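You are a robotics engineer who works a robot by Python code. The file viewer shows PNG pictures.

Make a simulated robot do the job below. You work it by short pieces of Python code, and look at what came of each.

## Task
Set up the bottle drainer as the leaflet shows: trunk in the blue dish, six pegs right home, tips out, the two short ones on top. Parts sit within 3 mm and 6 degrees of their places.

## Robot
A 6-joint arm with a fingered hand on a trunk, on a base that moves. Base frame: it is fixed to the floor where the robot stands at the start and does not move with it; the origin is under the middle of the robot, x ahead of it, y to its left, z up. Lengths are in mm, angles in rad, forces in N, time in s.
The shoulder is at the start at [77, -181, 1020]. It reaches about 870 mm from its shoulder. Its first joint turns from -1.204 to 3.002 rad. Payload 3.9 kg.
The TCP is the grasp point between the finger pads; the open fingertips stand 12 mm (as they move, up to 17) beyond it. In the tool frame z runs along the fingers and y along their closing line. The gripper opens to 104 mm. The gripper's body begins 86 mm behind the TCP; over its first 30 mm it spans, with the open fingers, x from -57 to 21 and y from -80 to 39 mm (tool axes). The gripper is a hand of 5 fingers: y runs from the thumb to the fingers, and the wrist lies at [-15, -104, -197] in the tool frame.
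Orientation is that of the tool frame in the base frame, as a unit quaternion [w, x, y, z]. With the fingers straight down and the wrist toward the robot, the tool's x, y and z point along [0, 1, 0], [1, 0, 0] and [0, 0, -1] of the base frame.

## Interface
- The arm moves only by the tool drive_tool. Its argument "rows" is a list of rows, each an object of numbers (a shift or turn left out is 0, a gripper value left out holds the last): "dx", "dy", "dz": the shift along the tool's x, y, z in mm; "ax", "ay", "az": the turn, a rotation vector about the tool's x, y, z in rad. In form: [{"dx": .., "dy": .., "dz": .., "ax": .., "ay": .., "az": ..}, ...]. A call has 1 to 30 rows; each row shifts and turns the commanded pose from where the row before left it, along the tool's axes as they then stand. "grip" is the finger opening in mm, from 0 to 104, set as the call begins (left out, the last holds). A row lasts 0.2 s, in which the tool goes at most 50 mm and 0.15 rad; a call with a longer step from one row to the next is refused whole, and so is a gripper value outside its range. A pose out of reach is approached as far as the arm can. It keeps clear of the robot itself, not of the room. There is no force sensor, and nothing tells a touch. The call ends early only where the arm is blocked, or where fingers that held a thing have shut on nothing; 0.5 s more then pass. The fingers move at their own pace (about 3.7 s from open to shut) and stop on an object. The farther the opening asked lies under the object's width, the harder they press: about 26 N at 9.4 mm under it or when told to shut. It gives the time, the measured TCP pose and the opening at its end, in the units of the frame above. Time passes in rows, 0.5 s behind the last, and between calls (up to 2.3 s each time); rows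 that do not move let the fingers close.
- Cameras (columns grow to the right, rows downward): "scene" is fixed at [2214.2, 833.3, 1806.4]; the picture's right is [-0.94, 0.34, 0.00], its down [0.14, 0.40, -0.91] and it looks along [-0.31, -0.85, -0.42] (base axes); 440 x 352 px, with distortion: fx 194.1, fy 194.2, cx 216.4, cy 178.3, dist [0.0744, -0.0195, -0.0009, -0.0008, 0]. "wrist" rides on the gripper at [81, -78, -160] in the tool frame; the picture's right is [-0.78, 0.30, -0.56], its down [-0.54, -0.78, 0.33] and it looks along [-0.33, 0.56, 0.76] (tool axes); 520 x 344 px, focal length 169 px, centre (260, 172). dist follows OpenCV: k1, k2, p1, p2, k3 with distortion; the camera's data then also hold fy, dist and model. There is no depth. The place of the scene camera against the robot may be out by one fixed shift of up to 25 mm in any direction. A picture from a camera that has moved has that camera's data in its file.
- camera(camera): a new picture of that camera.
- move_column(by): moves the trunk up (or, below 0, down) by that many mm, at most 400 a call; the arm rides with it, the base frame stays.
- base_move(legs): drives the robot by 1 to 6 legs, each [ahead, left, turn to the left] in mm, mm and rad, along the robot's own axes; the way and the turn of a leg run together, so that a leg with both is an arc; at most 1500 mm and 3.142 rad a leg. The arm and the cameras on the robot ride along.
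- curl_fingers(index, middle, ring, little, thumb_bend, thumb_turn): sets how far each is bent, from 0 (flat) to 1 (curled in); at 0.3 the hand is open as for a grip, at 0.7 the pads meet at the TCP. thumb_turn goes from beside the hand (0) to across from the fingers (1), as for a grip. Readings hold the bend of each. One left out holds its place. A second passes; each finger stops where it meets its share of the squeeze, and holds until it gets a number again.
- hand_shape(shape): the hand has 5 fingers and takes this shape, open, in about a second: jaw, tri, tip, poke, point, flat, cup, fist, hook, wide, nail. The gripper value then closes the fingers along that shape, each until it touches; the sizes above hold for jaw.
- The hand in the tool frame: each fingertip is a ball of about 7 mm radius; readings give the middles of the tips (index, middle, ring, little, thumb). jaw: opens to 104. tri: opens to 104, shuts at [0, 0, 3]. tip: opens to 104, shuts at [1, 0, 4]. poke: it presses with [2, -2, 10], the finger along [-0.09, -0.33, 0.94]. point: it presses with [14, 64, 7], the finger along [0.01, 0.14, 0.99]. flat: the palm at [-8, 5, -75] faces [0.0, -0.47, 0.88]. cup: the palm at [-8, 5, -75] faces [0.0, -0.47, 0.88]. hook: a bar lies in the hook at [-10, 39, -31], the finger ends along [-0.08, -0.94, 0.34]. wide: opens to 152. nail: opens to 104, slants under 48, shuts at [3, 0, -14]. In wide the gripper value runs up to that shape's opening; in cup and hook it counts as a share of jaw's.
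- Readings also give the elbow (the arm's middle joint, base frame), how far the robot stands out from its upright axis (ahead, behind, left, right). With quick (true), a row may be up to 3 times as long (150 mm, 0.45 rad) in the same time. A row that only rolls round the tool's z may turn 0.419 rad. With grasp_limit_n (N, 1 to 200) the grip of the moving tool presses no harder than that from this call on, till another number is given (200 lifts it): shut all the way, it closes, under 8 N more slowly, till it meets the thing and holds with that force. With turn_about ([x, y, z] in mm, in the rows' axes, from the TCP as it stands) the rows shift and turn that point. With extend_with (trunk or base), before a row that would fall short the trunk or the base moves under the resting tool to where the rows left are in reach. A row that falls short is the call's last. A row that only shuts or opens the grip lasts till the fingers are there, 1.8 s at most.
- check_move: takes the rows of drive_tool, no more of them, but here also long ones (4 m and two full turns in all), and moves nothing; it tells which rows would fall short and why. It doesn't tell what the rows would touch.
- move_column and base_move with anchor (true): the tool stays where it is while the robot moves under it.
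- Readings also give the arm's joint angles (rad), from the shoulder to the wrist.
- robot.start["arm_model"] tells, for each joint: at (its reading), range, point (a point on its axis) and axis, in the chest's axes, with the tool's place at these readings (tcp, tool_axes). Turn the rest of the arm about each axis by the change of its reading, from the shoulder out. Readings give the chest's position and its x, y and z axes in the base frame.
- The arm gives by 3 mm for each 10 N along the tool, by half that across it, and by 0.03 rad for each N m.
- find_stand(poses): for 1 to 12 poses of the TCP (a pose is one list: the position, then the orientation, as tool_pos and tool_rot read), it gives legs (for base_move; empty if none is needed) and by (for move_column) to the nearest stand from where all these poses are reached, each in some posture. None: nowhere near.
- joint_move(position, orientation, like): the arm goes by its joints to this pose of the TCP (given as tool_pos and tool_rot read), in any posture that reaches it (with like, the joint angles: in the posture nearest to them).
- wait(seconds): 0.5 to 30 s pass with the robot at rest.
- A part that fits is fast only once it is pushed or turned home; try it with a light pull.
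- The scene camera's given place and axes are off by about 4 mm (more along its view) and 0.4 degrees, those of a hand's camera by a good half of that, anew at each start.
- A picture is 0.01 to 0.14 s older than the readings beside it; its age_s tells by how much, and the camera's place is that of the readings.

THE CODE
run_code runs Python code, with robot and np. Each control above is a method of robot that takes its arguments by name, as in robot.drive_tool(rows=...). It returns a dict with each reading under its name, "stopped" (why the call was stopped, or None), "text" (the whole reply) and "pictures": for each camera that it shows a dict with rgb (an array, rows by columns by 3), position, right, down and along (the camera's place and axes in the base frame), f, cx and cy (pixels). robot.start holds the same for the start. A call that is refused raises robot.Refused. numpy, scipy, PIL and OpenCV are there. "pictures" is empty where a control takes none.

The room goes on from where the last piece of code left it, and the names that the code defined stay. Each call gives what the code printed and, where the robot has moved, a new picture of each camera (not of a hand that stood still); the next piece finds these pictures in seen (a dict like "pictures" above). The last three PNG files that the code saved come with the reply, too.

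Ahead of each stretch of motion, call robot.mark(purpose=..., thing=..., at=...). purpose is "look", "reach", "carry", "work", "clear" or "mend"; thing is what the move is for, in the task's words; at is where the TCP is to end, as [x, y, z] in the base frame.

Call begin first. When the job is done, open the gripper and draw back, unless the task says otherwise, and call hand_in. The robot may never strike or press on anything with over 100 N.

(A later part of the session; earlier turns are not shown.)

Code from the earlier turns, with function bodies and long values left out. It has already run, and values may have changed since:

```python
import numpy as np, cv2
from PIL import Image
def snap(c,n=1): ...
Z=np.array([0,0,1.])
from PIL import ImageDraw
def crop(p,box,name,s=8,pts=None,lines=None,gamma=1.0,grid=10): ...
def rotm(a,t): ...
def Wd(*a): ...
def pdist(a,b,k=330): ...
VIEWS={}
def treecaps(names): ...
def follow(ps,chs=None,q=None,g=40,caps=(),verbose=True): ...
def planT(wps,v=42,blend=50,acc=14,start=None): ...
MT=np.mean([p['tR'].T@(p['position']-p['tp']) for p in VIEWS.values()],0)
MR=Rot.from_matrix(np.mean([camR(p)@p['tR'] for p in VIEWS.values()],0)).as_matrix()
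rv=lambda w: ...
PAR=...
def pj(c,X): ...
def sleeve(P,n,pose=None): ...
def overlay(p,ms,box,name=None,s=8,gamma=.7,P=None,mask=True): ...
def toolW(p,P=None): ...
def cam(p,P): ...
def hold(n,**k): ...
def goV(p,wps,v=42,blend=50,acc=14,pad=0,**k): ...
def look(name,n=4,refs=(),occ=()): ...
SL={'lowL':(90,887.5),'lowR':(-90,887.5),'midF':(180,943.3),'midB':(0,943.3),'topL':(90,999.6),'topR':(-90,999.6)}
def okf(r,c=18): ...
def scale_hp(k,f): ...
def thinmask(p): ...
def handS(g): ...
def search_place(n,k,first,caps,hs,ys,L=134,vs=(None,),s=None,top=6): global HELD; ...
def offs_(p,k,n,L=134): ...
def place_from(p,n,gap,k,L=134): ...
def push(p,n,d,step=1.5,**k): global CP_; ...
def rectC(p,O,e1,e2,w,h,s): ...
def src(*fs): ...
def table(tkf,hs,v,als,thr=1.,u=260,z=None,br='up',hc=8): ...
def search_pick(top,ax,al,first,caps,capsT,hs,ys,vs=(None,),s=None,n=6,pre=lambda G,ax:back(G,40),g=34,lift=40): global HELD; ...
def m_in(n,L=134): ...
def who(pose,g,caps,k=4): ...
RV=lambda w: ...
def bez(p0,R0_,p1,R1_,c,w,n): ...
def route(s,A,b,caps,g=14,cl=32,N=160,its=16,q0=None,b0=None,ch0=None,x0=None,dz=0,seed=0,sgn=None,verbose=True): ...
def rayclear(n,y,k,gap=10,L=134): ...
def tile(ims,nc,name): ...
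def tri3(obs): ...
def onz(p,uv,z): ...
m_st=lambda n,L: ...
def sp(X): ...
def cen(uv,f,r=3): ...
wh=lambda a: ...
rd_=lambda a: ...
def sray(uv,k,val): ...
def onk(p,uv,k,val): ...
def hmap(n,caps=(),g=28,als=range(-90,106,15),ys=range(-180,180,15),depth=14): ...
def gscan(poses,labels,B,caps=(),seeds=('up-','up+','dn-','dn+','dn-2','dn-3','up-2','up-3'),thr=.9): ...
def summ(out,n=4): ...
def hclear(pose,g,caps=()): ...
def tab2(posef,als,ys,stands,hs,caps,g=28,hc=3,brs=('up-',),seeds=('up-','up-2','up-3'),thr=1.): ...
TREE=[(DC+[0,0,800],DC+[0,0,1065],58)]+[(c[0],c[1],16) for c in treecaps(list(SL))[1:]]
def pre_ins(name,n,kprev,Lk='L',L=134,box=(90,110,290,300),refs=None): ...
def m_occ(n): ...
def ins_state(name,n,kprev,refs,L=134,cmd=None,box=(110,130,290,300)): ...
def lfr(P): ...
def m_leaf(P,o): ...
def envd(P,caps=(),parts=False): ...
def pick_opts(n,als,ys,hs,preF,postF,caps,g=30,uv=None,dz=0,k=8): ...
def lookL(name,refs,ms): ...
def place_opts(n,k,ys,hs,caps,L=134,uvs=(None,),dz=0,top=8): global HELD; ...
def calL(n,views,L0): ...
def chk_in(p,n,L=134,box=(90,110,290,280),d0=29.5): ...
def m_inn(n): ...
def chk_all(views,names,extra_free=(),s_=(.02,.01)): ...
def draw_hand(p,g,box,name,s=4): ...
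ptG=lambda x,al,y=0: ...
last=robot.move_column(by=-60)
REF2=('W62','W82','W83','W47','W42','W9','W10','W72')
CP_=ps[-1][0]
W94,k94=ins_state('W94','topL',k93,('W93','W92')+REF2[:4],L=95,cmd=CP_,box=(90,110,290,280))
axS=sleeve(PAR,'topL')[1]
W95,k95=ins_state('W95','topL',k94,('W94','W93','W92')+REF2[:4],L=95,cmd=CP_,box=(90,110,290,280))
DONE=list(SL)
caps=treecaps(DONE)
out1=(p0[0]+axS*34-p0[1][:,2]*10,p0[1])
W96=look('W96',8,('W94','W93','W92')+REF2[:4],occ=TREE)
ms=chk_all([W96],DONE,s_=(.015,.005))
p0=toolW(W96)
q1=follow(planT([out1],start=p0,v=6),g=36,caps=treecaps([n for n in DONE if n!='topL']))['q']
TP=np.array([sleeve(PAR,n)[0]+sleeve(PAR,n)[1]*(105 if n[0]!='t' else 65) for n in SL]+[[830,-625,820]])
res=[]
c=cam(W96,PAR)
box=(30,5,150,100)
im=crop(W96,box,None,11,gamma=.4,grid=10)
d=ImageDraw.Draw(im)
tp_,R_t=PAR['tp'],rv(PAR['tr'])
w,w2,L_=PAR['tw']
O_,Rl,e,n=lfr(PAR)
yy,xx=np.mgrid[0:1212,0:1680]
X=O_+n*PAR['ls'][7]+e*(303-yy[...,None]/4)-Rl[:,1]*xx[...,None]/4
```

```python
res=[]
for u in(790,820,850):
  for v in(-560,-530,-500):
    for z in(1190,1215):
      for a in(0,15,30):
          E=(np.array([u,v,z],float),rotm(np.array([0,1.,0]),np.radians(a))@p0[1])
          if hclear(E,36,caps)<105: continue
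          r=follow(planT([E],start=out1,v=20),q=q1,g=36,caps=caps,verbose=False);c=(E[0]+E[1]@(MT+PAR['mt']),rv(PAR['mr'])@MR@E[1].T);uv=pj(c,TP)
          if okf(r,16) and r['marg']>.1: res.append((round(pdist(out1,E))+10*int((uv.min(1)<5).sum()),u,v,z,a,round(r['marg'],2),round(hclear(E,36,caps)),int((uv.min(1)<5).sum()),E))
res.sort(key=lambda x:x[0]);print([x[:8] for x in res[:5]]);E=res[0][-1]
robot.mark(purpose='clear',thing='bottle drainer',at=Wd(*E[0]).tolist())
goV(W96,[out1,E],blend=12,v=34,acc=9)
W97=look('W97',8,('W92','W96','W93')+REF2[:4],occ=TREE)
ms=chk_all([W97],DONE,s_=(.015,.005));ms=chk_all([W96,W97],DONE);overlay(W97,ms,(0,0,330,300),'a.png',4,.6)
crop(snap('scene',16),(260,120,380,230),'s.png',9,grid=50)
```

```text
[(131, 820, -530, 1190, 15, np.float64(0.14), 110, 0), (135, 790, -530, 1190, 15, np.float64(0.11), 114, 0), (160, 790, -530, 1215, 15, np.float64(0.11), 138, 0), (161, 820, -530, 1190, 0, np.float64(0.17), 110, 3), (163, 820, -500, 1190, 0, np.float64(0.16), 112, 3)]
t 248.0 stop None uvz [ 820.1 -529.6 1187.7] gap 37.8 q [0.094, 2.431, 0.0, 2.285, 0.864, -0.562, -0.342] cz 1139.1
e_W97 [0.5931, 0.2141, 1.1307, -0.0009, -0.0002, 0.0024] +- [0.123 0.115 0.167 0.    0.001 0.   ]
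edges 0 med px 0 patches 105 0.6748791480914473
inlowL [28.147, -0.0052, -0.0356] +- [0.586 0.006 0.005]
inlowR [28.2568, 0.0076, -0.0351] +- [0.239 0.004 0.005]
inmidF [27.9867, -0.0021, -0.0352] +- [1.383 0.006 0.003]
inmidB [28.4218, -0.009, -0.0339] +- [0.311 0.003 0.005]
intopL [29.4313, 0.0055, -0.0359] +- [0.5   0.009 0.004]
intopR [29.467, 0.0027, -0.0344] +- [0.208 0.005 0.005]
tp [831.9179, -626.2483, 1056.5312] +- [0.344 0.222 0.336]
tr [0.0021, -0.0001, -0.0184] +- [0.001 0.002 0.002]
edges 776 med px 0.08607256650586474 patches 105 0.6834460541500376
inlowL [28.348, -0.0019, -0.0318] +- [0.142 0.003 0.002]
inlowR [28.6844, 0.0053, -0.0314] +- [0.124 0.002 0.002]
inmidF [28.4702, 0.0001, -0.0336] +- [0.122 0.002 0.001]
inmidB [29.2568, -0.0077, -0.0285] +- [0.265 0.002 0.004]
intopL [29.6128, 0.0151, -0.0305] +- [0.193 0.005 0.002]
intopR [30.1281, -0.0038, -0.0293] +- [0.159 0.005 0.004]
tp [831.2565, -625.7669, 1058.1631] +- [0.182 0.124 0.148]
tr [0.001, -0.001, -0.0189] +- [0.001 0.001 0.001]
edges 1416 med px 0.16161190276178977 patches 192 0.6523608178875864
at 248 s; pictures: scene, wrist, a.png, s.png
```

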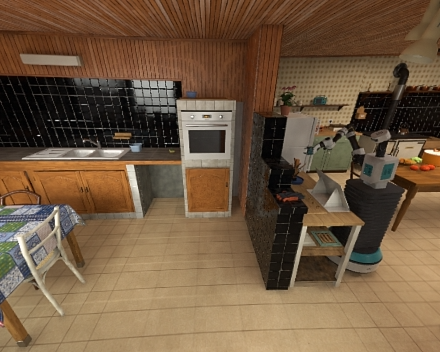

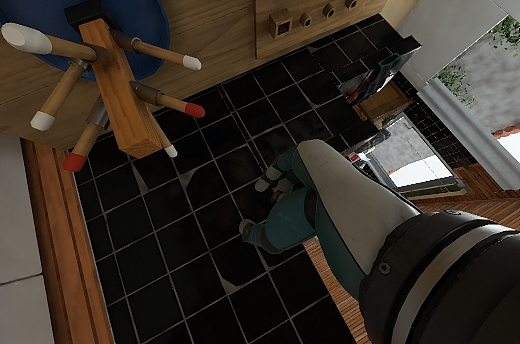

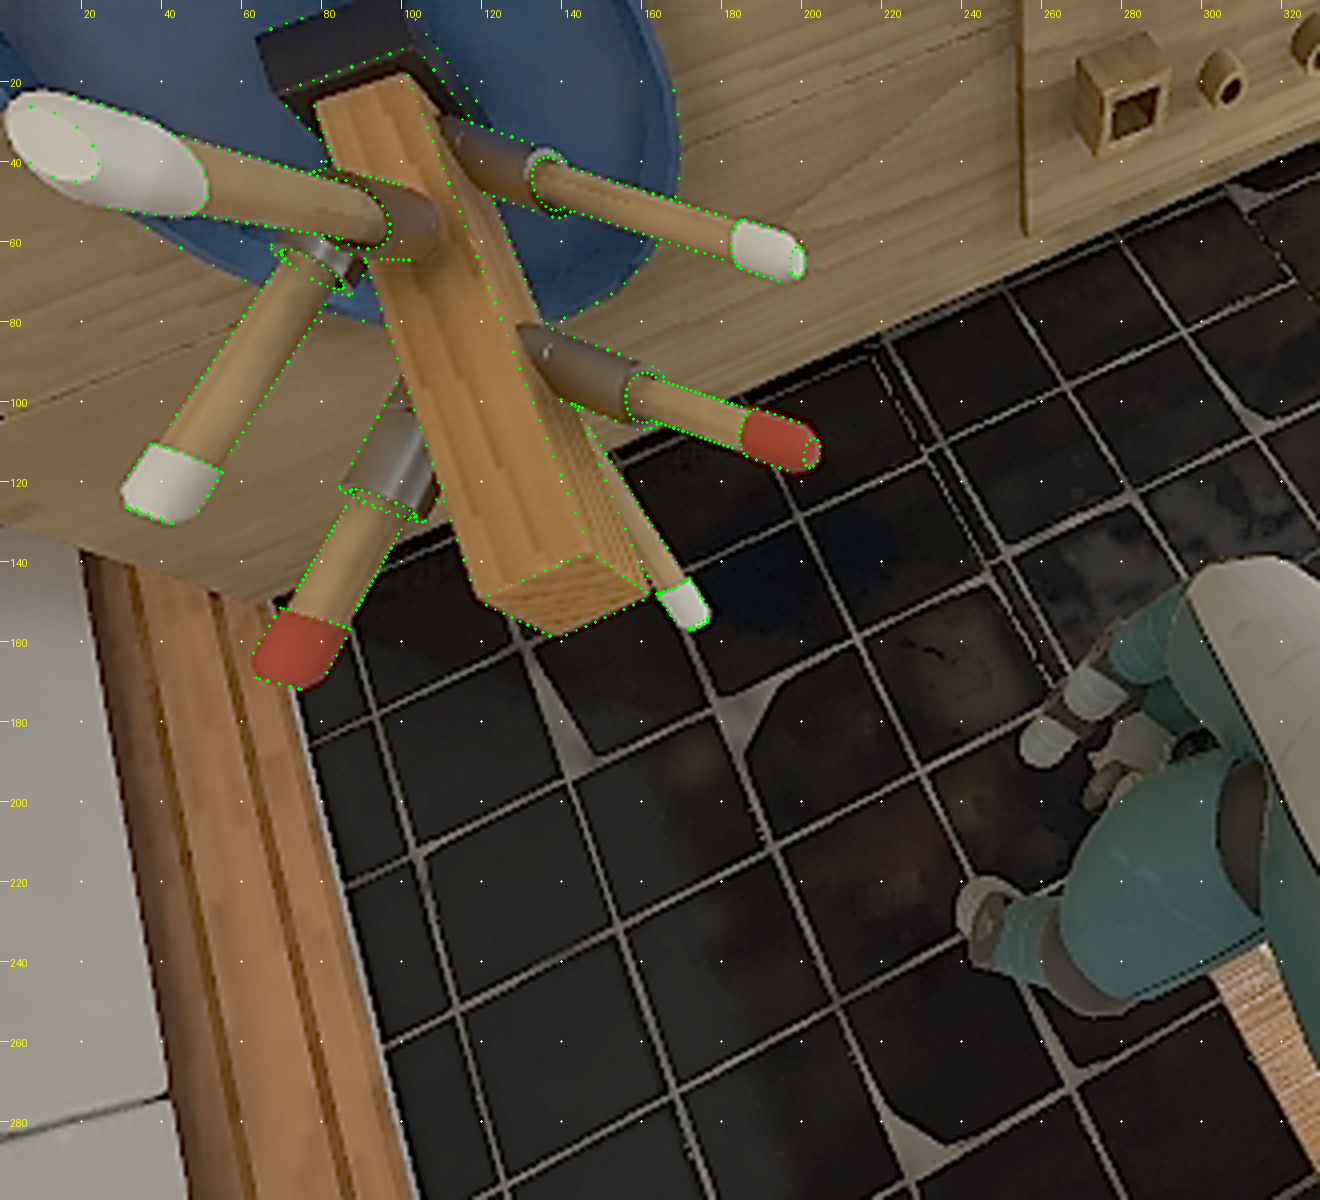

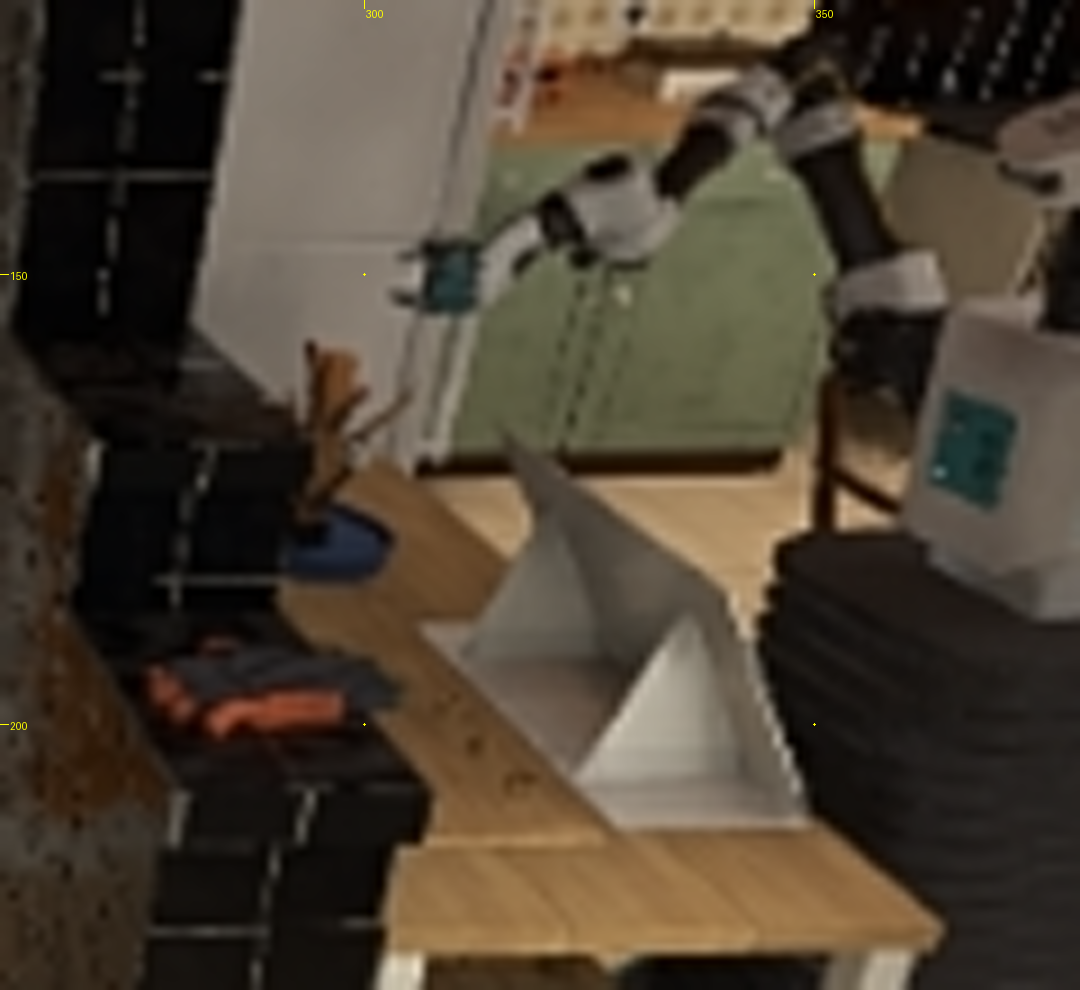

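Request:
hand_in()

```text
Handed in.
```

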